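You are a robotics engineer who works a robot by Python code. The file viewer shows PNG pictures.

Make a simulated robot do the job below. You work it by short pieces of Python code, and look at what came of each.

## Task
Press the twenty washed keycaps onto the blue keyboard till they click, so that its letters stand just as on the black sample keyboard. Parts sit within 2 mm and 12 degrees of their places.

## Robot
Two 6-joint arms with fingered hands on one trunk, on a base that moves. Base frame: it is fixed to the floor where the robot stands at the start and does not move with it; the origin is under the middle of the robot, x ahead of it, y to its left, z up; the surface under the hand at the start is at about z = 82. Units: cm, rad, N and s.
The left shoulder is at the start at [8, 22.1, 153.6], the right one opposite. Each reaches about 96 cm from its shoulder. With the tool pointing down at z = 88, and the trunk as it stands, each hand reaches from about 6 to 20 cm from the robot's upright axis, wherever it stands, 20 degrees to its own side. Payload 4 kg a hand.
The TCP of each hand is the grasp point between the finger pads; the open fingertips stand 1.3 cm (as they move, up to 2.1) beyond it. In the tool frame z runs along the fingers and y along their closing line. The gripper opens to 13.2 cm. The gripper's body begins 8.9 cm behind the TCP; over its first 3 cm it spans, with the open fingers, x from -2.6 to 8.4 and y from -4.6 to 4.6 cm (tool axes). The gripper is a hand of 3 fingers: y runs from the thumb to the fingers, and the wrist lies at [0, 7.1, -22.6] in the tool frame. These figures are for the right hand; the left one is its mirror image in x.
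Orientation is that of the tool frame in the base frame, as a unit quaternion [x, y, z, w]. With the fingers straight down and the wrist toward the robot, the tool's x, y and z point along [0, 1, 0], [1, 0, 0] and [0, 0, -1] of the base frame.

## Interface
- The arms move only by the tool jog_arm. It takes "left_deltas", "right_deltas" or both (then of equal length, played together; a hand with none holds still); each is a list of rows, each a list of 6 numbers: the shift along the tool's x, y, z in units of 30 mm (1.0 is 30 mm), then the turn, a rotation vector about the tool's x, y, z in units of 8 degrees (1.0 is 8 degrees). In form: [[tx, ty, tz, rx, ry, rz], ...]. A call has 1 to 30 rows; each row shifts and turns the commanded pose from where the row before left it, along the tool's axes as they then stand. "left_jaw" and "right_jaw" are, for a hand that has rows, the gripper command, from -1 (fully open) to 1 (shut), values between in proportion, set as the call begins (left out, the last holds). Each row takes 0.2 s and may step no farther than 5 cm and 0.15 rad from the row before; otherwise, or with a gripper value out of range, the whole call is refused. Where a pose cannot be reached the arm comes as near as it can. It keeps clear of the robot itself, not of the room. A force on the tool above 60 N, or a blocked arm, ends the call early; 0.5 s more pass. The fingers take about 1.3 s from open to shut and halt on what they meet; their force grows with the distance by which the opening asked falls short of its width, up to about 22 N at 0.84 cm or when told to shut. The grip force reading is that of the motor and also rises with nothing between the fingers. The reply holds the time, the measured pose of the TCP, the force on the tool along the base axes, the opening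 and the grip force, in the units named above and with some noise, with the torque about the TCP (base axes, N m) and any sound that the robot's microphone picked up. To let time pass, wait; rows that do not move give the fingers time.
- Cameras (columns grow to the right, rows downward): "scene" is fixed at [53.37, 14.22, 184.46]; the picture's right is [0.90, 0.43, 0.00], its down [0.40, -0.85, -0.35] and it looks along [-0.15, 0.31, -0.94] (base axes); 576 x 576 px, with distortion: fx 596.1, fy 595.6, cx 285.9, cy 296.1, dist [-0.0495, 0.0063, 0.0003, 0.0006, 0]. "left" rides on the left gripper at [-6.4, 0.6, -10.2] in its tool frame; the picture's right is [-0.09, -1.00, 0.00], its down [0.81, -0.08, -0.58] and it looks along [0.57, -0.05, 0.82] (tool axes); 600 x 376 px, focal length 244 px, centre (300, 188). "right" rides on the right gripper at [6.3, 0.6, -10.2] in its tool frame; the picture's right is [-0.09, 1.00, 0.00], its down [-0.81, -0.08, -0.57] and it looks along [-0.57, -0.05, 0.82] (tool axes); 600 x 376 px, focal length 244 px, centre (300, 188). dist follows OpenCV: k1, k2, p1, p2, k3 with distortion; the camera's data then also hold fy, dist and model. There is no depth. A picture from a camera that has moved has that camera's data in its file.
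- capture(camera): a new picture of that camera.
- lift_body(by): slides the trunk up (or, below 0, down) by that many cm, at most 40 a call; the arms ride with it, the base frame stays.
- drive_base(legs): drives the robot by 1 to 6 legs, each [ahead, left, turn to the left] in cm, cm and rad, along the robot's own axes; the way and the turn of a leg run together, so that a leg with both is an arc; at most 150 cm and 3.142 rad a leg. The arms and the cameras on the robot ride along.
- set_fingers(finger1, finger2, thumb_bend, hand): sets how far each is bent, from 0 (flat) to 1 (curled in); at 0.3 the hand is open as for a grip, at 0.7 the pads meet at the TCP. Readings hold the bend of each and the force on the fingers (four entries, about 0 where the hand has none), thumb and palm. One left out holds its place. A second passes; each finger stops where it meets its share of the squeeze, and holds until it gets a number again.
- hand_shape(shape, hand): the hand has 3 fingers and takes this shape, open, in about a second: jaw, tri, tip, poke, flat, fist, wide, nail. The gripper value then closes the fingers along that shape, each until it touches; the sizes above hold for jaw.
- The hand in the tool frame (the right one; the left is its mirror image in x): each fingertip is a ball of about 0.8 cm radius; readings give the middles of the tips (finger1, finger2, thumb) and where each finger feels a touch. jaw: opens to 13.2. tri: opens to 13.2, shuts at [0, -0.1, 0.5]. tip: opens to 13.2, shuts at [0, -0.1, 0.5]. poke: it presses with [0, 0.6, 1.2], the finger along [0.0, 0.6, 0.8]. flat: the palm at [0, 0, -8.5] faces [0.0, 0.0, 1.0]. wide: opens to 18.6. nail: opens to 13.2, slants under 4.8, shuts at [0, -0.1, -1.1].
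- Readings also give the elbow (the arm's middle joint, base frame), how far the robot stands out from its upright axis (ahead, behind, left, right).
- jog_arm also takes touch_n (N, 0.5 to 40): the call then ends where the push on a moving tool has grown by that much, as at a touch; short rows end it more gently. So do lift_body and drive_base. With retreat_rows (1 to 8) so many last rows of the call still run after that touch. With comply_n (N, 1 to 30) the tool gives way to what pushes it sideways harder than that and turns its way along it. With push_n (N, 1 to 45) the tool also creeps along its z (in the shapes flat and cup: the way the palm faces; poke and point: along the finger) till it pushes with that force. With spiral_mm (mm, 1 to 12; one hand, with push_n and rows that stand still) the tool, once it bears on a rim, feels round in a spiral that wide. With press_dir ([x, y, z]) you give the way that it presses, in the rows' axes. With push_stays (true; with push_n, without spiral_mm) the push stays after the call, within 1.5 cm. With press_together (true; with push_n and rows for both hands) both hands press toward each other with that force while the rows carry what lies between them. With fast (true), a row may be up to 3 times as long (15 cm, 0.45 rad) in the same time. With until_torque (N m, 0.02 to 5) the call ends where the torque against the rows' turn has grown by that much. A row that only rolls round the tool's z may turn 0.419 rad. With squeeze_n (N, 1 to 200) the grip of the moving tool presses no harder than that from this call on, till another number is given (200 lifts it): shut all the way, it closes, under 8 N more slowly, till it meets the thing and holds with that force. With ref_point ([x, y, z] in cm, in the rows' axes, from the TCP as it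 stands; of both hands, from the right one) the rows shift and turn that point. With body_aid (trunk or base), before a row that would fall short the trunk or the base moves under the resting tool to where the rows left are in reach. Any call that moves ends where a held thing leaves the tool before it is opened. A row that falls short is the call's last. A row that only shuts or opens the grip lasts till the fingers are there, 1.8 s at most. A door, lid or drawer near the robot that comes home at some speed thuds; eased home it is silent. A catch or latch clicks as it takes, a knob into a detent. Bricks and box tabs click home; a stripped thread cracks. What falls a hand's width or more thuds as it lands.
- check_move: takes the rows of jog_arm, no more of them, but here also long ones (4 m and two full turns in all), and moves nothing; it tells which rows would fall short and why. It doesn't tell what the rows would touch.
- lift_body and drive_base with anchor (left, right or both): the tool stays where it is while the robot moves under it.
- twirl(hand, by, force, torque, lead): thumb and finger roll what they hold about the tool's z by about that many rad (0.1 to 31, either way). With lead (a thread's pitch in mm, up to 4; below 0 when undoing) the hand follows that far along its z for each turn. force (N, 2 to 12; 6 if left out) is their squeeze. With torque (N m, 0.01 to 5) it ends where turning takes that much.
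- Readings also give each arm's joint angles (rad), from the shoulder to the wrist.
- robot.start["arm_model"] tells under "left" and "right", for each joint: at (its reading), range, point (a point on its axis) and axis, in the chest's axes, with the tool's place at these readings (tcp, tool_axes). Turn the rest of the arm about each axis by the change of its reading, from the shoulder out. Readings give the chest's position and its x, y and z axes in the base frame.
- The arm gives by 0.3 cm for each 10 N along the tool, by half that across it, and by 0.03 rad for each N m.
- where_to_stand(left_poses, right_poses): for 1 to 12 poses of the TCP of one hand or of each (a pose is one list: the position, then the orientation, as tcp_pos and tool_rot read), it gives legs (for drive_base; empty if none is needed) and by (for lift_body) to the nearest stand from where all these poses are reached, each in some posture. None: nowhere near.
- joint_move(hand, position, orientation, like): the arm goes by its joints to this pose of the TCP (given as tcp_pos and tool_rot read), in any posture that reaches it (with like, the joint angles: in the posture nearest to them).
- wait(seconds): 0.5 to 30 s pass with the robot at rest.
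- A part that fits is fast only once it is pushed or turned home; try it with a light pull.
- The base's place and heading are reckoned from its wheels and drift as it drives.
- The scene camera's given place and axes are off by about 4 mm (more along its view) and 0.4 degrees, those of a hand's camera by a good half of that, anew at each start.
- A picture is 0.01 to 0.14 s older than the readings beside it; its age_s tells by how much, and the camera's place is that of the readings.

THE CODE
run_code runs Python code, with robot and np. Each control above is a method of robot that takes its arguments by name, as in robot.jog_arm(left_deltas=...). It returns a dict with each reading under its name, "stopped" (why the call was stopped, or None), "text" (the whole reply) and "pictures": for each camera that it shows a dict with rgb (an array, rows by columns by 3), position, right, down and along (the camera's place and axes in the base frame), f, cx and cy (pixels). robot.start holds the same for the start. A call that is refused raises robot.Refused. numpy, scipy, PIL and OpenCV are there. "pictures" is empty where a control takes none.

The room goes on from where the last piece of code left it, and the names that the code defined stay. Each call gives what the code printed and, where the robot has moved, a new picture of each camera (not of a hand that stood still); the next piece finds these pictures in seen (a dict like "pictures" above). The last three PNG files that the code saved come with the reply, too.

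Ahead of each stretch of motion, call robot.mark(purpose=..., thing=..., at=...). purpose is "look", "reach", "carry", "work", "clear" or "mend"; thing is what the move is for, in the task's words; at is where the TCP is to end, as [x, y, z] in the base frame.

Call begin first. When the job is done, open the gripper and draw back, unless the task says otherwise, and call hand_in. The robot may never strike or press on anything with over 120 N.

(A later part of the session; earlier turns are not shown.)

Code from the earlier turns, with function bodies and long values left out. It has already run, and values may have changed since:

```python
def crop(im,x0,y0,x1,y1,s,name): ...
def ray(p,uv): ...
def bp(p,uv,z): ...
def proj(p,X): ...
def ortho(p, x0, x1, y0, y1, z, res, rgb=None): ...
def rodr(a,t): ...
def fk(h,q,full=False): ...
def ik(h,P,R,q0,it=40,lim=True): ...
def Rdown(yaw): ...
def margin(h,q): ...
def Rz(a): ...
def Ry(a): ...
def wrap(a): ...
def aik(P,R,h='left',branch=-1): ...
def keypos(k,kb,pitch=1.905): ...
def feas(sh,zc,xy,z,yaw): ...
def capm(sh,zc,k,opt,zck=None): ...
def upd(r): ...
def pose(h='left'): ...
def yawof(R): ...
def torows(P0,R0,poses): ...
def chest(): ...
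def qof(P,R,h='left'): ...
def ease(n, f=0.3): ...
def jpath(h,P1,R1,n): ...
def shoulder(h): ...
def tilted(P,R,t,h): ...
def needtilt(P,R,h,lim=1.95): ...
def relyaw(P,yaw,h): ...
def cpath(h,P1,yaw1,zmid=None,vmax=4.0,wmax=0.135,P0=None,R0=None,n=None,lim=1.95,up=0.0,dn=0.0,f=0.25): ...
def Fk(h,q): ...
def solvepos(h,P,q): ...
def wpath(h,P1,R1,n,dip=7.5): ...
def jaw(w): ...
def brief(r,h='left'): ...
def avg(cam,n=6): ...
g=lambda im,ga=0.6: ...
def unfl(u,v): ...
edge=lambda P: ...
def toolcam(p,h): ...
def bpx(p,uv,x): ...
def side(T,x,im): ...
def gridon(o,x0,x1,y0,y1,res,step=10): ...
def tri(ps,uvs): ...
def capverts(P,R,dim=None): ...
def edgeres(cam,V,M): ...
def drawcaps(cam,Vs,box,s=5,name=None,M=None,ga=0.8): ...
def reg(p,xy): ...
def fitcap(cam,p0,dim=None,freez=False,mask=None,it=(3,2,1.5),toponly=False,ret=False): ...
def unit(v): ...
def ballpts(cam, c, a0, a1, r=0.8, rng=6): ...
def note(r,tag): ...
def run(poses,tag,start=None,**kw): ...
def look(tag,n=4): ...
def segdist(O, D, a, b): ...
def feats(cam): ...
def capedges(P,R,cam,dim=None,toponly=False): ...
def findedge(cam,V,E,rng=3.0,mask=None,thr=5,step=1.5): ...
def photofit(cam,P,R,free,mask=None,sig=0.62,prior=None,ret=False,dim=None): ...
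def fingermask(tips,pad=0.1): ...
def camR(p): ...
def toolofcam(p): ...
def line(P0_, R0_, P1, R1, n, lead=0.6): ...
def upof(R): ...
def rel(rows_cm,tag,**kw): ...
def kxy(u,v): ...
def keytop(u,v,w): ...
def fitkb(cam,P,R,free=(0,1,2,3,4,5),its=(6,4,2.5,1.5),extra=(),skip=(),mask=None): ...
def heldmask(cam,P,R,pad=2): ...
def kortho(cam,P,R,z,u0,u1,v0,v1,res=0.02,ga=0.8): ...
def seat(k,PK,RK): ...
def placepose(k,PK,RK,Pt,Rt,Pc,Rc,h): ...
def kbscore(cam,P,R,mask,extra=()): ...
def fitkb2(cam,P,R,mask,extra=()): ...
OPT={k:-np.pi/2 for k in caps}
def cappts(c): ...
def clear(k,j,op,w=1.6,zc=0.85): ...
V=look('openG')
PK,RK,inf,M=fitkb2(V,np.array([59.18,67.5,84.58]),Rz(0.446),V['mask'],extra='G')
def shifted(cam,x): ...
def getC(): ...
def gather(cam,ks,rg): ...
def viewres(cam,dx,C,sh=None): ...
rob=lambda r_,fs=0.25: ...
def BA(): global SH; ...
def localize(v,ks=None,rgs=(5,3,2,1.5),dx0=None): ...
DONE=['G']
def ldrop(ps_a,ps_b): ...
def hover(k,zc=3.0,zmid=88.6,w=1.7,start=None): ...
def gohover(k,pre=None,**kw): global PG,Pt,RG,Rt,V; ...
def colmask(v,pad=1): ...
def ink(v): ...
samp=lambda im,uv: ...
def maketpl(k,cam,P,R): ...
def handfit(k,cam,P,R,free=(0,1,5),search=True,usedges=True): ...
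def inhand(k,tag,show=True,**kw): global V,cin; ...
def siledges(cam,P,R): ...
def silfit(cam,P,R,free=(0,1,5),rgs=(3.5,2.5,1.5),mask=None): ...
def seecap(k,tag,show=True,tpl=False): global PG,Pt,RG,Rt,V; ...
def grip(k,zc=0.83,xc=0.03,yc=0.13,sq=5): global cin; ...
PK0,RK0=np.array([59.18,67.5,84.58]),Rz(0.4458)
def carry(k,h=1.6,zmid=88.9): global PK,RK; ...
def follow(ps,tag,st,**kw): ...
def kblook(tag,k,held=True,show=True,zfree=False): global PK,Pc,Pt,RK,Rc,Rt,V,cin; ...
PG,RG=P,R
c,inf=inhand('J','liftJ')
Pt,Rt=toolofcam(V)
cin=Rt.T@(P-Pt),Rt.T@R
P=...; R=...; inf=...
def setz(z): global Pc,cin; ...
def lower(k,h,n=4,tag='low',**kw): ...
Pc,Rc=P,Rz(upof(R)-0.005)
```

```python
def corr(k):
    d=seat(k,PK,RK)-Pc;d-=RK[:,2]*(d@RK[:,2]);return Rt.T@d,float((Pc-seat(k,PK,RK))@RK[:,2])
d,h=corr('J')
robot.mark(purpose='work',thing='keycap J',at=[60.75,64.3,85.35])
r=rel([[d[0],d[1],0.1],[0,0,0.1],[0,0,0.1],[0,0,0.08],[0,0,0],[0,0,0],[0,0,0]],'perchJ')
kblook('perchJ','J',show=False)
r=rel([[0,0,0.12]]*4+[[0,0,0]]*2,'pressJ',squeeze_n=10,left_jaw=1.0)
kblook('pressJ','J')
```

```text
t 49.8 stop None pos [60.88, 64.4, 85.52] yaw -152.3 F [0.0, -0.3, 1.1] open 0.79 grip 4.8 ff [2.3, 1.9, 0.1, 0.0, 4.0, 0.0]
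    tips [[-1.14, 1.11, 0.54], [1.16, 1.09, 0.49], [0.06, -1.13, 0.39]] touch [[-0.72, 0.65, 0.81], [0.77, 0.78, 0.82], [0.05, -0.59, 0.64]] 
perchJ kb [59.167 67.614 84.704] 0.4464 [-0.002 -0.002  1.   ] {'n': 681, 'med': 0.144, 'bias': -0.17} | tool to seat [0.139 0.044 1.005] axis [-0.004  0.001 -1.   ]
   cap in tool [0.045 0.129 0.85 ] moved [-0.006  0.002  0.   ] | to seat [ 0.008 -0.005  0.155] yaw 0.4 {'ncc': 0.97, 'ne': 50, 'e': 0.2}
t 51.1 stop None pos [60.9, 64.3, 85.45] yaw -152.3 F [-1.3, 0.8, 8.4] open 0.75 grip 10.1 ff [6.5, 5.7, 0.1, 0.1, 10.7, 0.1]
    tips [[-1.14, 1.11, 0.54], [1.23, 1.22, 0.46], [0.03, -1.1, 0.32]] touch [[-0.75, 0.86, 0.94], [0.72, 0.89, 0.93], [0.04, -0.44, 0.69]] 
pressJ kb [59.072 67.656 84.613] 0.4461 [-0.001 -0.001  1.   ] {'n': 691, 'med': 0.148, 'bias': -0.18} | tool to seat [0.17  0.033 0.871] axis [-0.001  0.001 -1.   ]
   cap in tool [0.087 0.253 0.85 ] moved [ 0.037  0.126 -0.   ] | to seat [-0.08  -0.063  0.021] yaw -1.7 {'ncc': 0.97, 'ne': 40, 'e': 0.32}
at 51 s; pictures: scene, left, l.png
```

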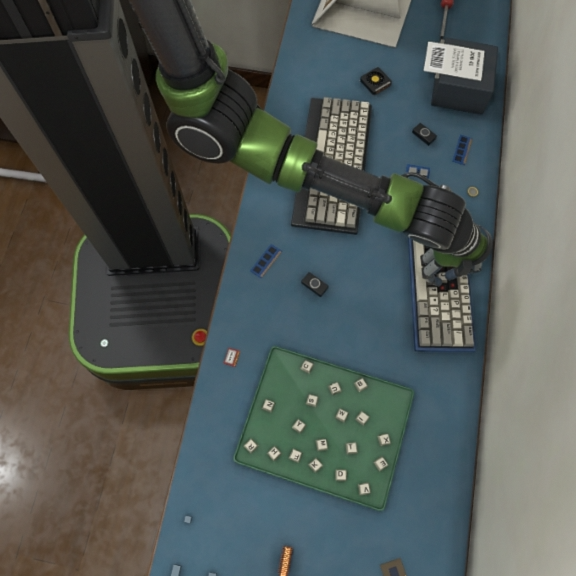

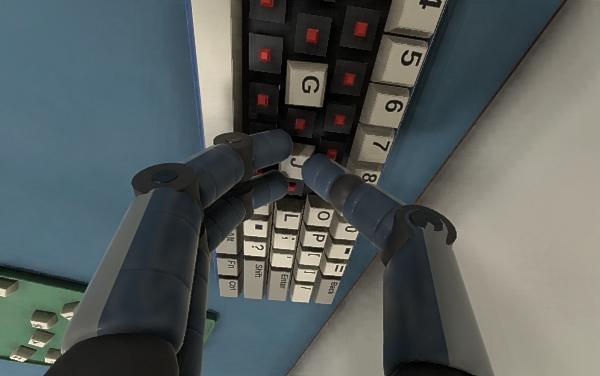

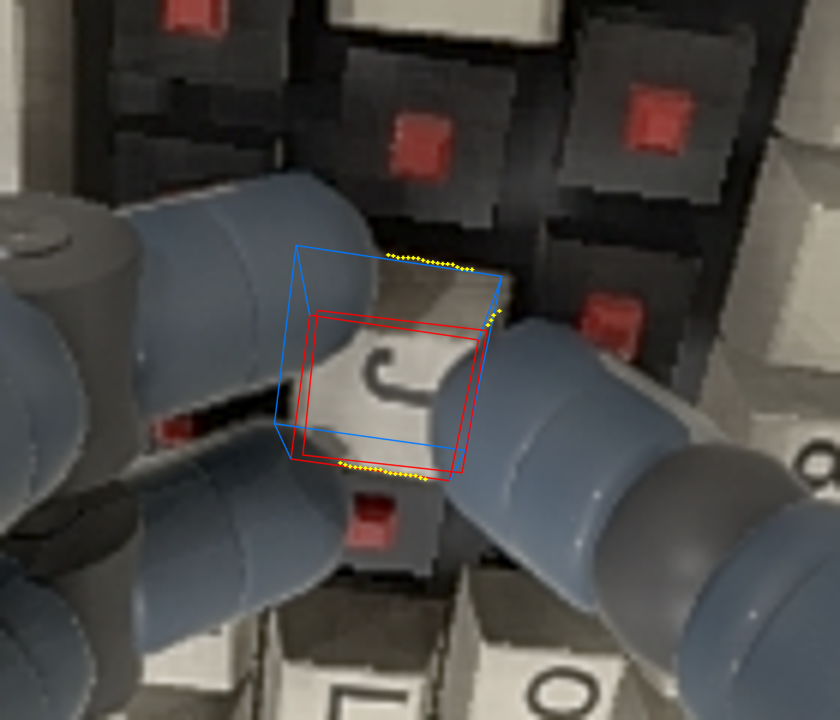

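```python
r=rel([[0,-0.08,0.1],[0,0,0.1],[0,0,0.1]]+[[0,0,0]]*3,'pressJ2')
kblook('pressJ','J')
```

```text
t 52.4 stop None pos [60.98, 64.29, 85.29] yaw -152.3 F [-3.6, -0.5, 13.1] open 0.83 grip 9.7 ff [8.2, 8.0, 0.0, 0.1, 11.1, 0.1]
    tips [[-1.23, 1.16, 0.5], [1.23, 1.22, 0.46], [0.03, -1.1, 0.32]] touch [[-0.71, 0.87, 0.83], [0.87, 1.0, 0.95], [0.08, -0.53, 0.49]] 
pressJ kb [58.865 67.583 84.694] 0.4476 [0.    0.001 1.   ] {'n': 685, 'med': 0.128, 'bias': -0.19} | tool to seat [0.217 0.037 0.794] axis [-0.002  0.    -1.   ]
   cap in tool [0.113 0.275 0.85 ] moved [0.062 0.148 0.   ] | to seat [-0.055 -0.086 -0.056] yaw -0.8 {'ncc': 0.97, 'ne': 37, 'e': 0.32}
at 52 s; pictures: scene, l.png
```

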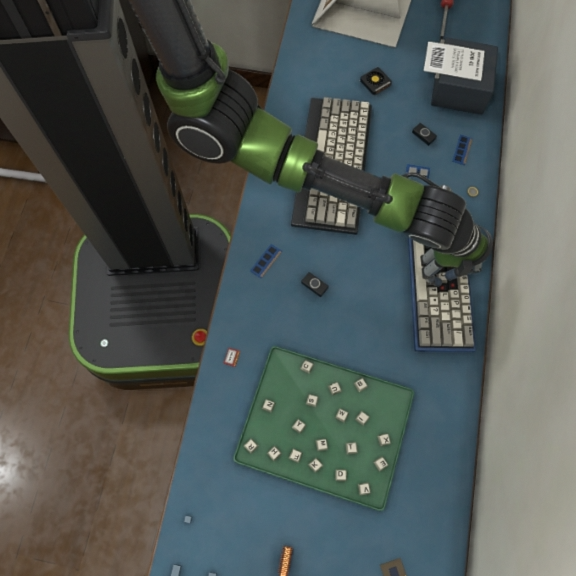

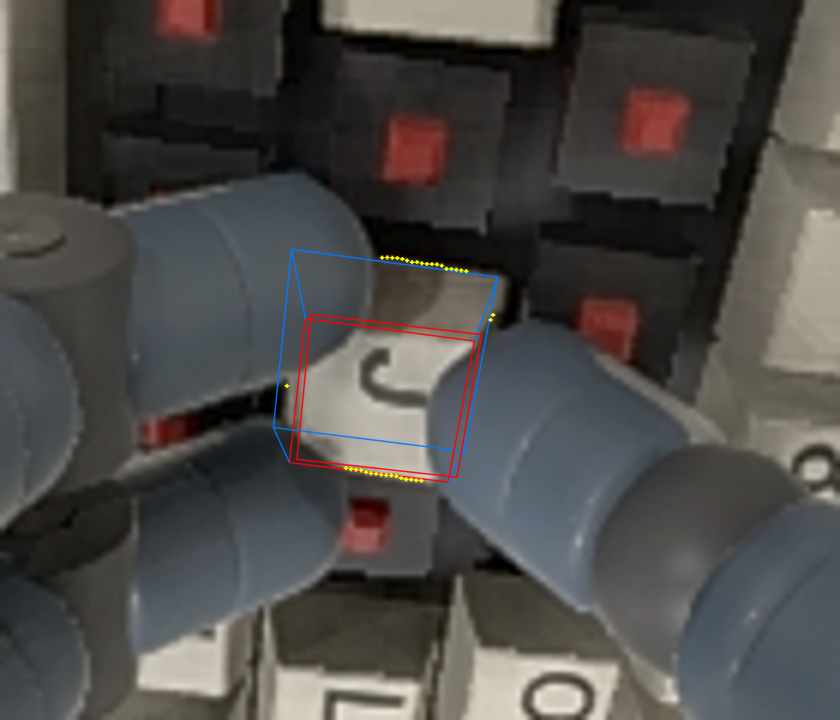

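```python
robot.mark(purpose='work',thing='keycap J',at=[60.9,64.3,85.6])
r=rel([[0,0.04,-0.4],[0,0.04,-0.36]],'unloadJ',squeeze_n=4,left_jaw=1.0)
r=rel([[0,0,0]],'openJ',left_jaw=jaw(1.6))
def rest(k,tag='rest',show=True):
    global Pc,Rc
    kblook(tag+k,k,held=False,show=False)
    S_=seat(k,PK,RK);Pc,Rc,inf,M=handfit(k,V,S_+RK[:,2]*0.17,RK)
    P,R,inf2,M=handfit(k,V,Pc,Rc,free=(0,1,3,4,5),search=False)
    o=RK.T@(Pc-S_);dv=RK.T@(Pc-V['position']);dh=unit(dv[:2]);hh=o[2]-(o[:2]@dh)/np.linalg.norm(dv[:2])*dv[2]
    print('   rests at',o,'yaw %.1f'%np.degrees(wrap(upof(Rc)-upof(RK))),inf,'height if centred %.2f'%hh,'| tilt fit',RK.T@(P-S_),RK.T@R[:,2],inf2)
    if show: drawcaps(V,[capverts(P,R),capverts(S_,RK)[:4]],(230,100,370,220),6,'l.png',M,ga=0.7)
    return o,RK.T@R[:,2],inf
rest('J')
```

```text
t 53.2 stop None pos [60.96, 64.23, 85.43] yaw -152.3 F [-1.1, 0.8, 0.9] open 0.83 grip 4.9 ff [3.1, 2.8, 0.0, 0.0, 3.9, 0.0]
    tips [[-1.24, 1.18, 0.53], [1.23, 1.22, 0.46], [0.04, -1.27, 0.39]] touch [[-0.67, 0.81, 0.9], [0.73, 0.98, 1.06], [-0.05, -0.66, 0.68]] ['heard: snap']
t 54.2 stop None pos [60.95, 64.18, 85.46] yaw -152.3 F [0.4, -0.2, 0.1] open 1.48 grip 0.0 ff [0.0, 0.0, 0.0, 0.0, 0.4, 0.0]
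    tips [[-1.24, 1.41, 0.49], [1.12, 1.47, 0.55], [-0.02, -1.54, 0.41]] touch [None, None, [-0.3, -1.71, 1.5]] 
restJ kb [58.947 67.713 84.544] 0.4457 [-0.001 -0.001  1.   ] {'n': 700, 'med': 0.136, 'bias': -0.17} | tool to seat [0.124 0.02  0.915] axis [-0.004  0.001 -1.   ]
   rests at [-0.01   0.098  0.17 ] yaw 0.4 {'ncc': 0.97, 'ne': 71, 'e': 0.24} height if centred -0.00 | tilt fit [-0.012  0.095  0.17 ] [-0.015 -0.021  1.   ] {'ncc': 0.97, 'ne': 71, 'e': 0.18}
at 54 s; pictures: scene, left, l.png
```

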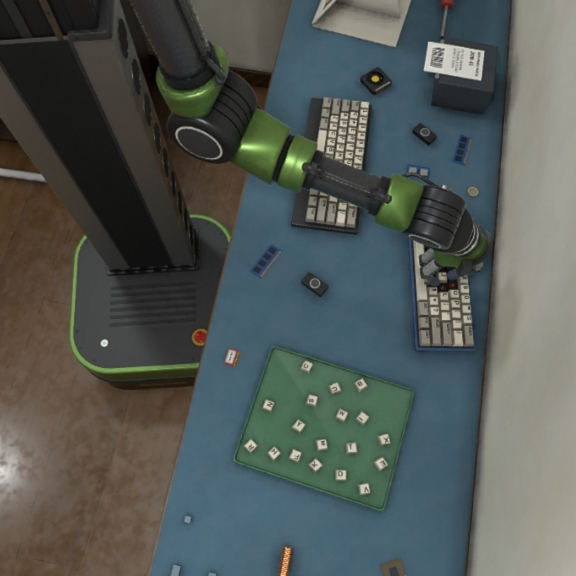

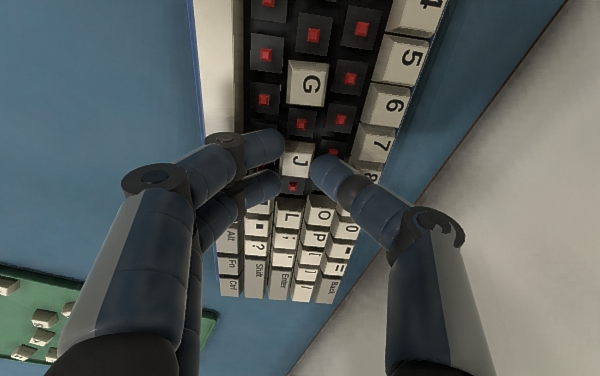

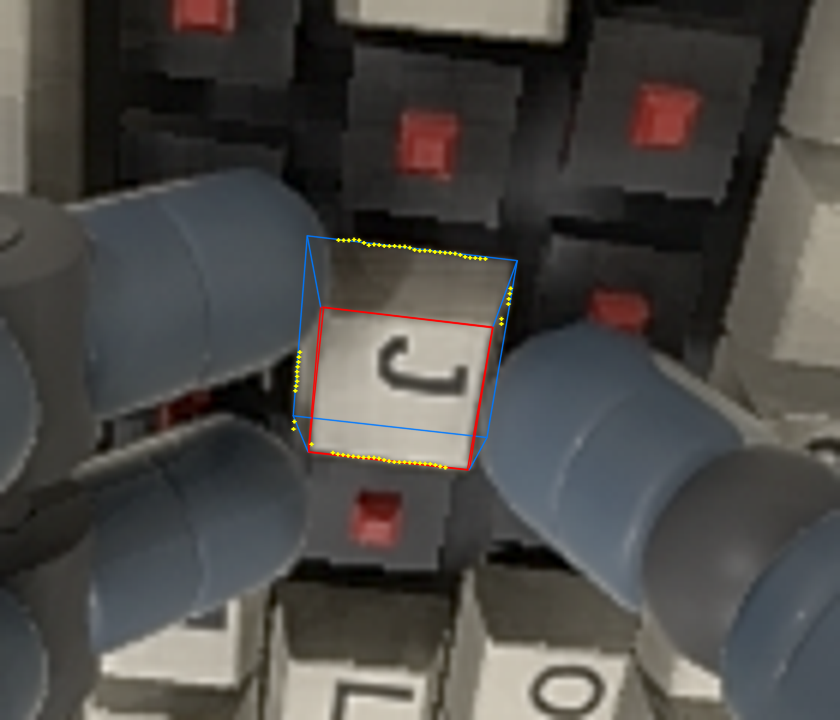

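```python
DONE.append('J')
def leave():
    # best estimate of where the tool is now, from the keyboard fit
    P=PK0+RK0@(RK.T@(Pt-PK));return (P+Pt)/2,Rt
def pick(k,zc=0.86,start=None):
    if not gohover(k,zc=2.3,start=start or leave()): return False
    o=Rt.T@(PG-Pt)
    if np.abs(o[:2]).max()>0.7: return False
    return grip(k,zc=zc)
def grip(k,zc=0.86,xc=0.05,yc=0.13,sq=5):
    global cin
    R1=Rdown(upof(RG)+OPT[k]);P1=PG-R1@np.array([xc,yc,zc])
    robot.mark(purpose='reach',thing='keycap '+k,at=[float(x) for x in P1])
    r=run(line(Pt,Rt,P1,R1,4),'down'+k,start=(Pt,Rt))
    if max(r['left_finger forces'])>0.6: print('touching',r.get('left_touch'));return False
    r=rel([[0,0,0]],'grip'+k,left_jaw=1.0,squeeze_n=sq)
    seecap(k,'grip'+k,tpl=True);cin=Rt.T@(PG-Pt),Rt.T@RG
    return r['left_opening']>0.7 and cin[0][2]<0.925
if pick('H') and carry('H'):
    kblook('overH','H')
    P,R,inf,M=handfit('H',V,Pc,Rc,free=(0,1,2,3,4,5));print(Rt.T@(P-Pt),Rt.T@R[:,2],np.degrees(wrap(upof(R)+OPT['H']-yawof(Rt))),inf)
```

```text
rows 16 tilt 0.00 max step [3.579 0.06 ] min margin 0.26 zmin after rise 85.5
t 58.9 stop None pos [47.54, 23.06, 85.69] yaw -110.9 F [0.8, -0.7, -0.2] open 1.81 grip 0.0 ff [0.0, 0.0, 0.0, 0.0, 0.0, 0.0]
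hoverH dx [ 0.012 -0.228 -0.108  0.001  0.     0.001] 592 0.21 | cap-map [-0.029 -0.   ] -0.1 | in tool [0.068 0.07  2.388] yaw -0.2 {'ne': 86, 'e': 0.11, 'b': 0.1}
t 60.1 stop None pos [47.57, 23.12, 84.02] yaw -110.9 F [-0.5, 1.4, -0.5] open 1.81 grip 0.1 ff [0.1, 0.0, 0.0, 0.0, 0.0, 0.1]
t 61.1 stop None pos [47.6, 23.13, 84.05] yaw -110.9 F [0.5, 0.7, 0.4] open 0.8 grip 3.5 ff [2.2, 0.9, 0.0, 0.0, 3.4, 0.1]
    tips [[-1.16, 1.2, 0.63], [1.23, 1.14, 0.45], [-0.08, -1.28, 0.36]] touch [[-0.87, 0.72, 0.82], [0.55, 0.79, 0.82], [-0.01, -0.79, 0.73]] 
gripH dx [-0.019 -0.117 -0.174 -0.    -0.003  0.   ] 520 0.23 | cap-map [-0.05  -0.065] -2.3 | in tool [-0.002  0.069  0.864] yaw -2.3 {'ncc': 0.97, 'ne': 58, 'e': 0.2}
rows 16 tilt 0.00 max step 3.61 0.058 min margin 0.22
t 65.0 stop None pos [60.45, 66.08, 87.34] yaw -152.4 F [-0.2, -0.6, 0.3] open 0.87 grip 5.6 ff [2.2, 2.9, 0.0, 0.0, 4.1, 0.0]
overH kb [58.945 67.641 84.596] 0.4466 [-0.001 -0.003  1.   ] {'n': 587, 'med': 0.127, 'bias': -0.11} | tool to seat [ 0.533 -0.144  2.781] axis [-0.004  0.    -1.   ]
   cap in tool [-0.016  0.122  0.864] moved [-0.014  0.053  0.   ] | to seat [ 0.407 -0.131  1.918] yaw -2.4 {'ncc': 0.97, 'ne': 43, 'e': 0.5}
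[-0.118  0.131  0.674] [ 0.038  0.005 -0.999] -4.125146032980256 {'ncc': 0.98, 'ne': 44, 'e': 0.12}
at 65 s; pictures: scene, left, hove.png, grip.png, l.png
```

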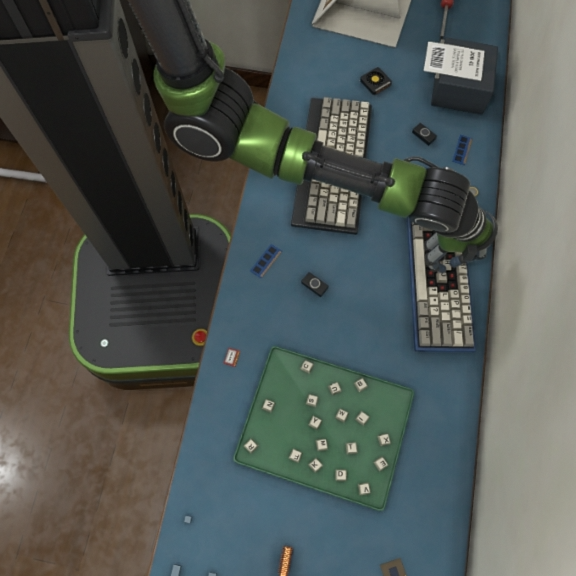

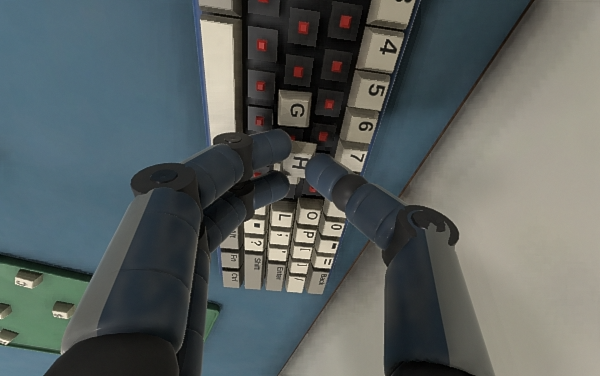

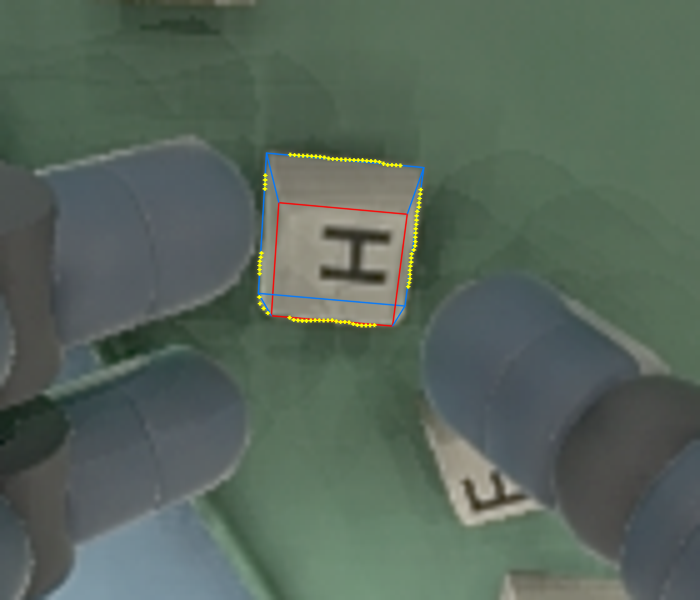

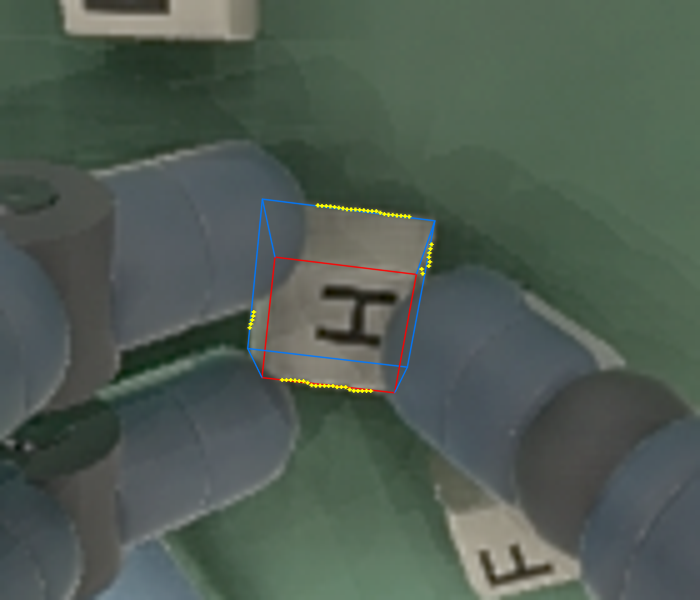

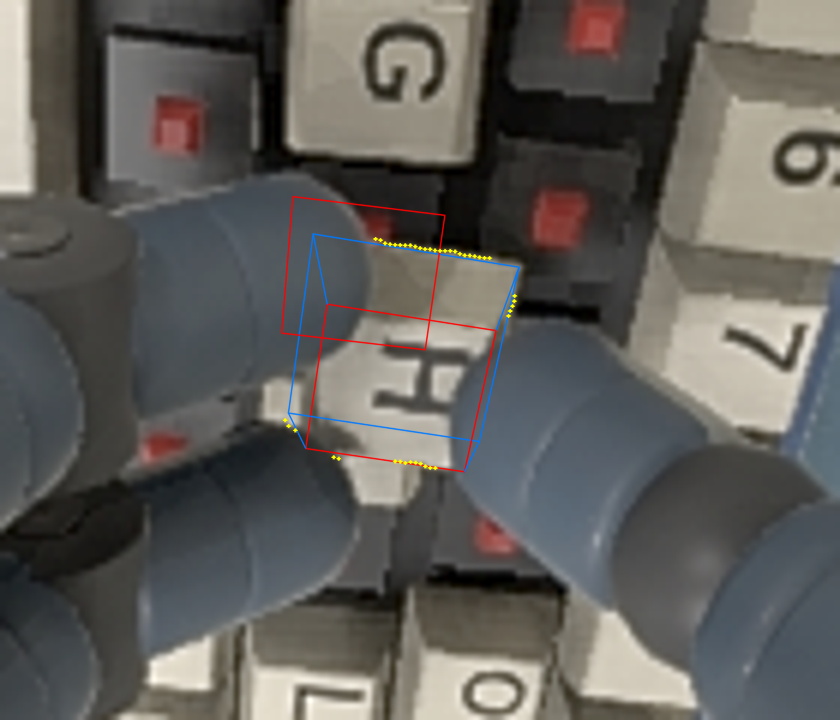

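```python
Pc,Rc=P,Rz(upof(R));setz(0.80);print(cin[0])
r=lower('H',0.55);kblook('lowH','H',show=False)
d,h=corr('H')
r=rel([[d[0],d[1],0.1,0,0,-np.degrees(wrap(upof(RK)-upof(Rc)))]]+[[0,0,0.07]]*4,'perchH',touch_n=2)
kblook('perchH','H')
```

```text
[-0.046  0.127  0.8  ]
t 66.7 stop None pos [60.02, 65.97, 86.08] yaw -150.5 F [-0.1, 0.8, 0.4] open 0.88 grip 5.0 ff [2.4, 4.1, 0.1, 0.1, 4.1, 0.0]
lowH kb [58.948 67.669 84.694] 0.4471 [-0.  0.  1.] {'n': 625, 'med': 0.125, 'bias': -0.15} | tool to seat [ 0.108 -0.065  1.349] axis [-0.002  0.001 -1.   ]
   cap in tool [-0.05   0.124  0.8  ] moved [-0.004 -0.003 -0.   ] | to seat [-0.021 -0.023  0.549] yaw -0.4 {'ncc': 0.97, 'ne': 53, 'e': 0.19}
t 68.0 stop stopped in row 4 (left hand): the force on the tool changed by as much as was asked; the commanded pose now lies on the row's line, as far along as the tool got pos [60.0, 65.93, 86.03] yaw -150.0 F [-0.6, -0.4, 1.1] open 0.89 grip 4.8 ff [2.3, 3.9, 0.0, 0.1, 4.1, 0.0]
    tips [[-1.18, 1.14, 0.5], [1.23, 1.14, 0.45], [-0.08, -1.28, 0.36]] touch [[-0.74, 0.74, 0.65], [0.91, 0.88, 1.18], [-0.02, -0.56, 0.67]] ["stopped in row 4 (left hand): the force on the tool changed by as much as was asked; the commanded pose now lies on the row's line, as far along as the tool got"]
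perchH kb [59.015 67.699 84.627] 0.4463 [-0.002 -0.003  1.   ] {'n': 631, 'med': 0.137, 'bias': -0.14} | tool to seat [ 0.075 -0.096  1.302] axis [-0.003  0.001 -1.   ]
   cap in tool [-0.048  0.124  0.8  ] moved [-0.001 -0.002  0.   ] | to seat [-0.055 -0.057  0.503] yaw 0.4 {'ncc': 0.97, 'ne': 54, 'e': 0.22}
at 68 s; pictures: scene, left, l.png
```

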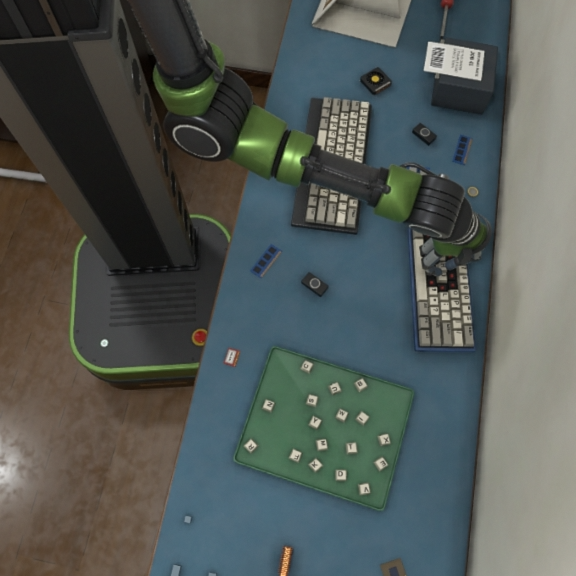

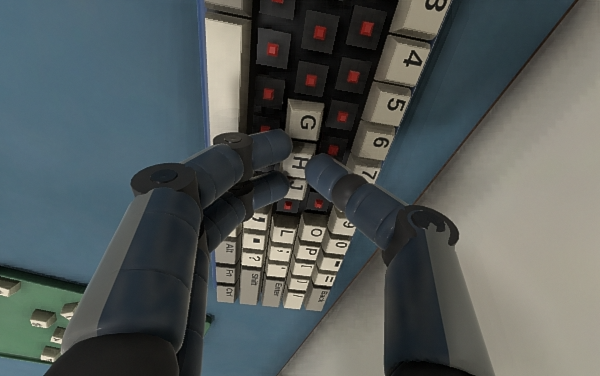

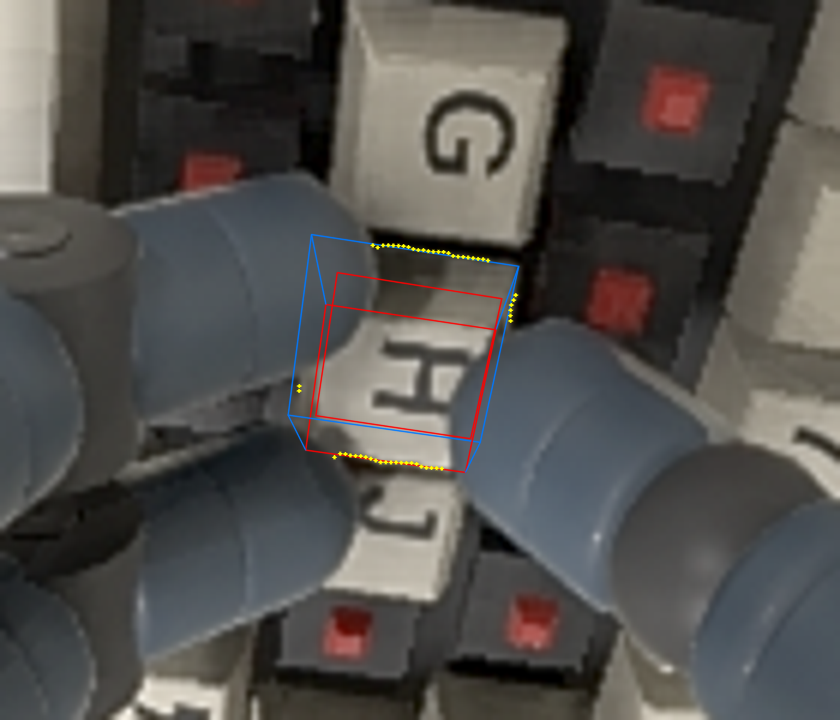

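```python
d,h=corr('H')
r=rel([[d[0],d[1],-0.08]],'trimH');kblook('trimH','H',show=False)
d,h=corr('H')
if np.abs(d).max()<0.05:
    r=rel([[0,0,0]],'openH',left_jaw=jaw(1.6));rest('H')
```

```text
t 68.5 stop None pos [59.94, 65.85, 85.87] yaw -150.0 F [-1.8, -0.7, 1.0] open 0.89 grip 5.1 ff [2.4, 3.6, 0.0, 0.0, 4.0, 0.1]
    tips [[-1.18, 1.14, 0.5], [1.23, 1.14, 0.45], [-0.08, -1.28, 0.36]] touch [[-0.77, 0.71, 0.69], [0.83, 0.9, 1.24], [0.0, -0.56, 0.74]] 
trimH kb [58.87  67.57  84.605] 0.4448 [-0. -0.  1.] {'n': 623, 'med': 0.143, 'bias': -0.13} | tool to seat [ 0.054 -0.008  1.298] axis [-0.003  0.    -1.   ]
   cap in tool [-0.044  0.125  0.8  ] moved [ 0.002 -0.002 -0.   ] | to seat [-0.076  0.027  0.499] yaw -0.3 {'ncc': 0.98, 'ne': 41, 'e': 0.15}
at 69 s; pictures: scene
```

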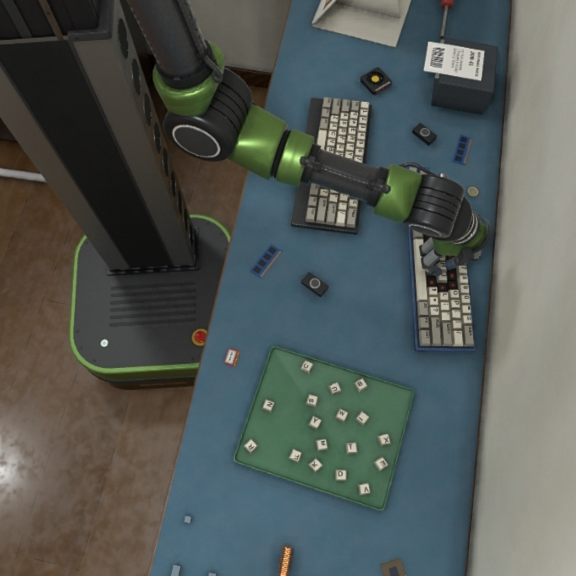

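```python
r=rel([[0.02,0,-0.27]],'trimH');kblook('trimH','H',show=False)
d,h=corr('H')
if np.abs(d).max()<0.045:
    r=rel([[0,0,0]],'openH',left_jaw=jaw(1.6));rest('H')
```

```text
t 69.1 stop None pos [60.12, 66.07, 86.14] yaw -150.0 F [-0.5, -0.1, -0.4] open 0.89 grip 5.6 ff [2.3, 2.9, 0.1, 0.0, 4.1, 0.1]
    tips [[-1.18, 1.14, 0.5], [1.23, 1.14, 0.45], [-0.08, -1.28, 0.36]] touch [[-0.7, 0.62, 0.73], [0.75, 0.89, 1.24], [0.0, -0.62, 0.67]] 
trimH kb [59.042 67.699 84.695] 0.4458 [-0.001 -0.002  1.   ] {'n': 615, 'med': 0.123, 'bias': -0.16} | tool to seat [ 0.15  -0.013  1.515] axis [-0.002  0.001 -1.   ]
   cap in tool [-0.05   0.124  0.8  ] moved [-0.004 -0.003  0.   ] | to seat [0.021 0.028 0.715] yaw 0.5 {'ncc': 0.97, 'ne': 52, 'e': 0.24}
t 70.1 stop None pos [60.11, 66.06, 86.16] yaw -150.0 F [0.4, 0.1, 0.1] open 1.53 grip 0.0 ff [0.0, 0.0, 0.0, 0.1, 0.0, 0.0]
    tips [[-1.09, 1.55, 0.45], [1.29, 1.43, 0.53], [0.04, -1.62, 0.42]] touch None 
restH kb [59.037 67.692 84.685] 0.4459 [-0.001 -0.001  1.   ] {'n': 654, 'med': 0.13, 'bias': -0.14} | tool to seat [ 0.139 -0.022  1.543] axis [-0.002  0.001 -1.   ]
   rests at [-0.027  0.008  0.17 ] yaw -1.0 {'ncc': 0.98, 'ne': 36, 'e': 0.17} height if centred 0.15 | tilt fit [-0.036  0.009  0.17 ] [ 0.03  -0.011  0.999] {'ncc': 0.98, 'ne': 51, 'e': 0.29}
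at 70 s; pictures: scene, left, l.png
```

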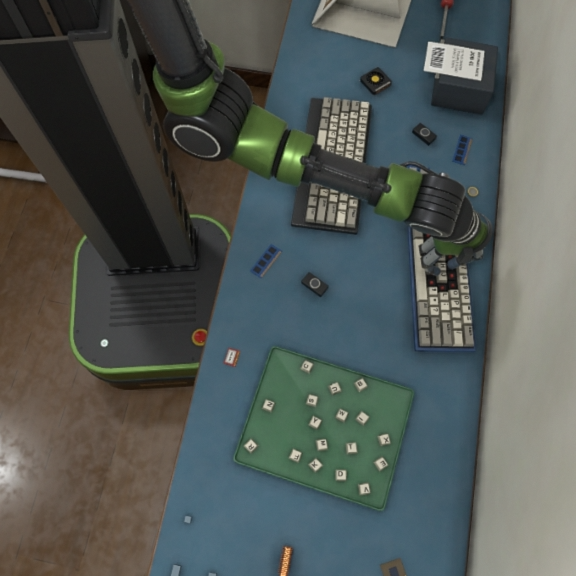

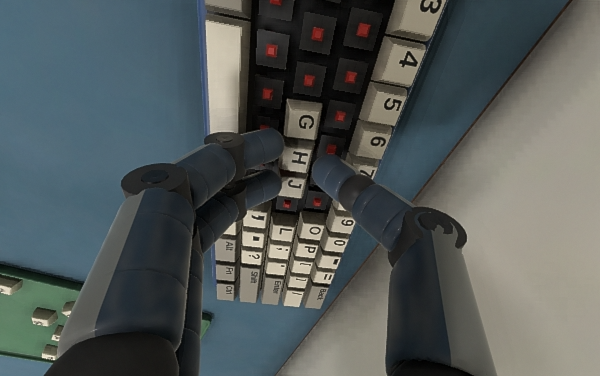

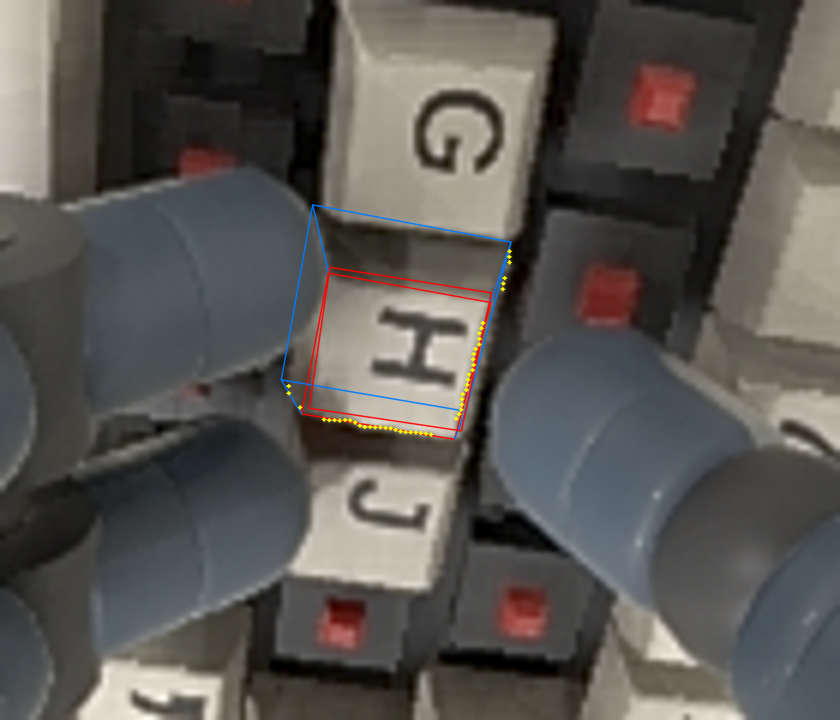

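```python
def Rx(a): c,s=np.cos(a),np.sin(a);return np.array([[1,0,0],[0,c,-s],[0,s,c]])
def press(k,depth=0.8,tilt=9,off=(0,0),ny=-1.74):
    N=np.array([0,ny,1.5]);S_=seat(k,PK,RK)+RK@np.r_[off,0];up=RK[:,2]
    N0=Pt+Rt@N;h0=(N0-S_)@up;hm=max(0.55,h0+0.1);ps=[]
    def add(Np,a):
        R=Rt@Rx(-np.radians(tilt)*a);ps.append((Np-R@N,R))
    B=N0-up*h0
    add(B+(S_-B)*0.05+up*(h0+(hm-h0)*0.75),0.12)
    add(B+(S_-B)*0.45+up*(hm+0.03),0.5)
    add(B+(S_-B)*0.88+up*hm,0.88)
    add(S_+up*0.42,1)
    for z in np.linspace(0.42,0.15-depth,6)[1:]: add(S_+up*z,1)
    add(S_+up*(0.15-depth),1)
    add(S_+up*(0.15-depth+0.55),1);add(S_+up*0.5,1)
    rows=torows(Pt,Rt,ps)
    ck=robot.check_move(left_deltas=rows)['text']
    if 'every row is in reach' not in ck: print(ck);return None
    robot.mark(purpose='work',thing='keycap '+k,at=[float(x) for x in ps[-3][0]+up*(depth-0.15)])
    return ps,rows
ps,rows=press('H')
r=note(robot.jog_arm(left_deltas=rows[:-2]+[[0]*6]*2),'pressH');brief(r);print(r['left_fingertips'],r.get('left_touch'),r.get('heard'),r['left_torque'])
kblook('pressH','H',held=False);print('nail',RK.T@(Pt+Rt@[0,-1.74,1.5]-seat('H',PK,RK)))
```

```text
t 72.8 stop None pos [58.77, 65.26, 86.38] yaw -150.0 F [0.1, -0.8, 13.2] open 1.43 grip 0.0 ff [0.1, 0.0, 0.0, 0.0, 12.3, 0.1]
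[[-1.12, 1.59, 0.43], [1.19, 1.62, 0.47], [-0.01, -1.5, 0.42]] [None, None, [0.03, -1.61, 1.36]] snap [0.08, -0.19, -0.01]
pressH kb [58.958 67.612 84.765] 0.4453 [0.001 0.    1.   ] {'n': 666, 'med': 0.127, 'bias': -0.15} | tool to seat [-1.256 -0.109  1.779] axis [-0.147 -0.011 -0.989]
nail [0.24  0.008 0.039]
at 73 s; pictures: scene, left, l.png
```

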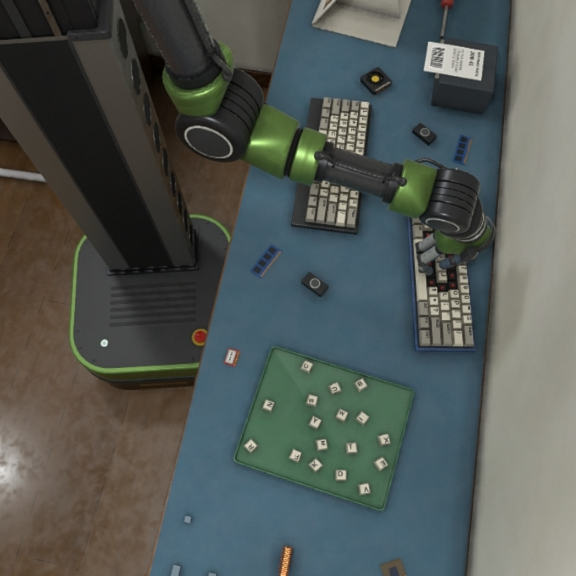

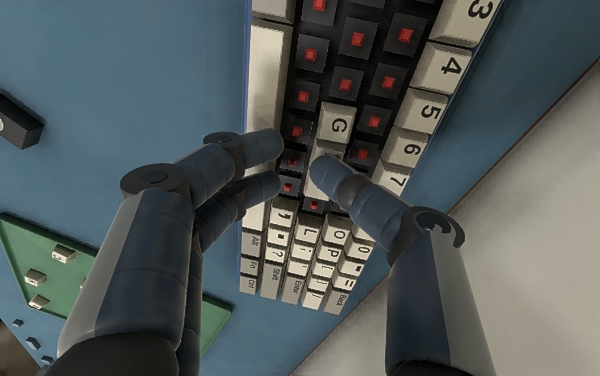

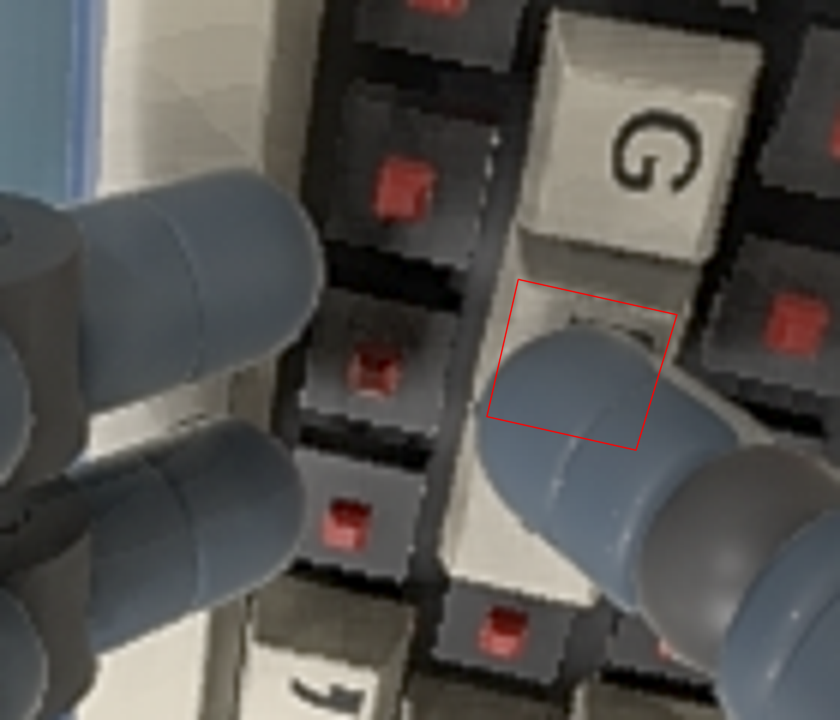

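```python
DONE.append('H')
robot.mark(purpose='clear',thing='keycap H',at=[58.8,65.2,87.0])
r=note(robot.jog_arm(left_deltas=rows[-2:]),'retreatH');brief(r)
PKO={-np.pi/2:np.array([59.17,67.5,84.58]),-np.pi:np.array([58.99,67.66,84.64])}
def readpose():
    p=robot.capture(camera='left')['pictures']['left'];P,R=toolofcam(p);P2,R2_=pose()
    return (P+P2+R@np.array([-0.2,0.1,0.0]))/2,R
def carry(k,h=1.75,zmid=88.9):
    global PK,RK,PK0
    PK0=PKO[OPT[k]];PK,RK=PK0,RK0;st=readpose()
    yaw=upof(RK)+OPT[k]-wrap(upof(Rt@cin[1])+OPT[k]-yawof(Rt))
    tgt=seat(k,PK,RK)+[0,0,h]-Rdown(yaw)@cin[0]
    ps,tm=cpath('left',tgt,yaw,zmid=zmid,up=1,P0=st[0],R0=st[1],vmax=4.6,wmax=0.125)
    a=np.array(torows(*st,ps))
    print('rows',len(a),'tilt %.2f'%tm,'max step %.2f %.3f'%(np.linalg.norm(a[:,:3],axis=1).max()*3,np.linalg.norm(a[:,3:],axis=1).max()*0.1396),'min margin %.2f'%min(margin('left',qof(p,R)) for p,R in ps))
    robot.mark(purpose='carry',thing='keycap '+k,at=[float(x) for x in tgt-[0,0,h-0.8]])
    return follow(ps,'carry'+k,st)
def seton(k,zt=1.6,tol=0.055):
    global Pc,Rc
    z=cin[0][2]-0.06
    kblook('over'+k,k,show=False)
    P,R,inf,M=handfit(k,V,Pc,Rc,free=(0,1,2,3,4,5));ax=Rt.T@R[:,2]
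    print('   6dof',Rt.T@(P-Pt),ax,'yaw %.1f'%np.degrees(wrap(upof(R)+OPT[k]-yawof(Rt))),inf)
    if inf['ncc']<0.85 or np.linalg.norm((Rt.T@(Pc-Pt)-cin[0]))>0.16 or np.abs(ax[:2]).max()>0.12: print('check the grip');return False
    Pc,Rc=P,Rz(upof(R));setz(z)
    r=lower(k,zt-z);kblook('low'+k,k,show=False)
    return release(k,tol)
def release(k,tol=0.055):
    for i in range(3):
        d,h=corr(k);a=np.degrees(wrap(upof(RK)-upof(Rc)))
        if np.abs(d).max()<tol and abs(a)<3.5:break
        if i==2 or np.abs(d).max()>0.3:print('not centred');return False
        rel([[d[0],d[1],0,0,0,-a if abs(a)>1.5 else 0]],'trim'+k);kblook('trim'+k,k,show=False)
    drawcaps(V,[capverts(Pc,Rc),capverts(seat(k,PK,RK),RK)[:4]],(230,100,370,220),5,'rel.png',ga=0.7)
    r=rel([[0,0,0]],'open'+k,left_jaw=jaw(1.6));o,ax,inf=rest(k)
    return np.abs(o[:2]).max()<0.11 and np.abs(ax[:2]).max()<0.13 and inf['ncc']>0.85
def click(k,depth=0.8,**kw):
    o=press(k,depth=depth,ny=-1.62,**kw)
    if o is None:return False
    ps,rows=o;r=note(robot.jog_arm(left_deltas=rows[:-2]+[[0]*6]+rows[-2:]),'press'+k);brief(r);print('   heard',r.get('heard'))
    if r.get('heard') and 'snap' in str(r.get('heard')): DONE.append(k);return True
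    return False
ok=pick('M',start=readpose()) and carry('M') and seton('M');print(ok)
```

```text
t 74.0 stop None pos [58.68, 65.25, 86.84] yaw -150.1 F [-0.8, -0.5, 0.4] open 1.63 grip 0.0 ff [0.0, 0.0, 0.0, 0.0, 0.0, 0.0]
rows 13 tilt 0.00 max step [3.97 0.02] min margin 0.28 zmin after rise 85.5
t 77.1 stop None pos [54.21, 27.55, 85.27] yaw -144.2 F [-0.2, 0.0, -0.3] open 1.68 grip 0.0 ff [0.1, 0.0, 0.0, 0.0, 0.0, 0.1]
hoverM dx [ 0.094 -0.157  0.06   0.001  0.001  0.004] 470 0.23 | cap-map [-0.012  0.034] 0.4 | in tool [-0.261 -0.109  2.031] yaw 0.5 {'ne': 103, 'e': 0.1, 'b': 0.11}
t 78.6 stop None pos [54.21, 28.04, 84.08] yaw -143.7 F [-0.2, 0.2, 0.0] open 1.68 grip 0.0 ff [0.1, 0.0, 0.0, 0.0, 0.0, 0.1]
t 79.7 stop None pos [54.22, 28.04, 84.1] yaw -143.7 F [0.0, 0.1, 0.3] open 0.84 grip 4.8 ff [2.4, 1.6, 0.0, 0.0, 4.1, 0.1]
    tips [[-1.23, 1.23, 0.53], [1.17, 1.21, 0.53], [-0.01, -1.29, 0.39]] touch [[-0.69, 0.7, 0.81], [0.74, 0.81, 0.69], [0.04, -0.59, 0.6]] 
gripM dx [ 0.01  -0.183 -0.211  0.002  0.     0.003] 426 0.23 | cap-map [0.048 0.012] -2.5 | in tool [0.074 0.108 0.876] yaw -3.0 {'ncc': 0.94, 'ne': 53, 'e': 0.41}
rows 12 tilt 0.00 max step 4.15 0.016 min margin 0.43
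t 82.6 stop None pos [59.45, 62.64, 87.2] yaw -151.2 F [0.6, 0.7, 0.4] open 0.75 grip 5.7 ff [2.2, 1.8, 0.0, 0.0, 3.7, 0.0]
overM kb [58.9   67.548 84.624] 0.4484 [ 0.002 -0.003  1.   ] {'n': 656, 'med': 0.153, 'bias': -0.09} | tool to seat [-0.024  0.074  2.657] axis [-0.002 -0.008 -1.   ]
   cap in tool [0.032 0.152 0.876] moved [-0.043  0.043 -0.   ] | to seat [-0.175  0.027  1.781] yaw -1.4 {'ncc': 0.96, 'ne': 47, 'e': 0.72}
   6dof [-0.052  0.159  0.732] [ 0.069  0.009 -0.998] yaw -4.9 {'ncc': 0.96, 'ne': 48, 'e': 0.11}
t 83.8 stop None pos [59.6, 62.61, 86.18] yaw -149.6 F [0.0, -0.1, 1.2] open 0.74 grip 5.2 ff [2.4, 2.0, 0.1, 0.1, 4.8, 0.0]
lowM kb [59.07  67.681 84.576] 0.4463 [ 0.002 -0.002  1.   ] {'n': 718, 'med': 0.149, 'bias': -0.12} | tool to seat [0.216 0.04  1.578] axis [-0.001 -0.007 -1.   ]
   cap in tool [-0.008  0.166  0.816] moved [-0.004  0.009  0.   ] | to seat [0.049 0.028 0.762] yaw -0.4 {'ncc': 0.94, 'ne': 51, 'e': 0.53}
t 85.0 stop None pos [59.58, 62.59, 86.16] yaw -149.6 F [0.0, 0.4, 2.1] open 1.71 grip 0.1 ff [1.5, 0.1, 0.0, 0.0, 0.1, 0.0]
    tips [[-1.22, 1.5, 0.45], [1.21, 1.45, 0.54], [0.06, -1.67, 0.33]] touch [[-1.24, 1.35, 1.47], None, None] 
restM kb [59.064 67.668 84.589] 0.4465 [ 0.002 -0.003  1.   ] {'n': 754, 'med': 0.161, 'bias': -0.12} | tool to seat [0.199 0.045 1.555] axis [-0.001 -0.007 -1.   ]
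   rests at [-0.007  0.049  0.17 ] yaw 2.6 {'ncc': 0.98, 'ne': 84, 'e': 0.18} height if centred 0.08 | tilt fit [-0.008  0.049  0.17 ] [ 0.006 -0.011  1.   ] {'ncc': 0.98, 'ne': 68, 'e': 0.18}
True
at 85 s; pictures: scene, left, grip.png, rel.png, l.png
```

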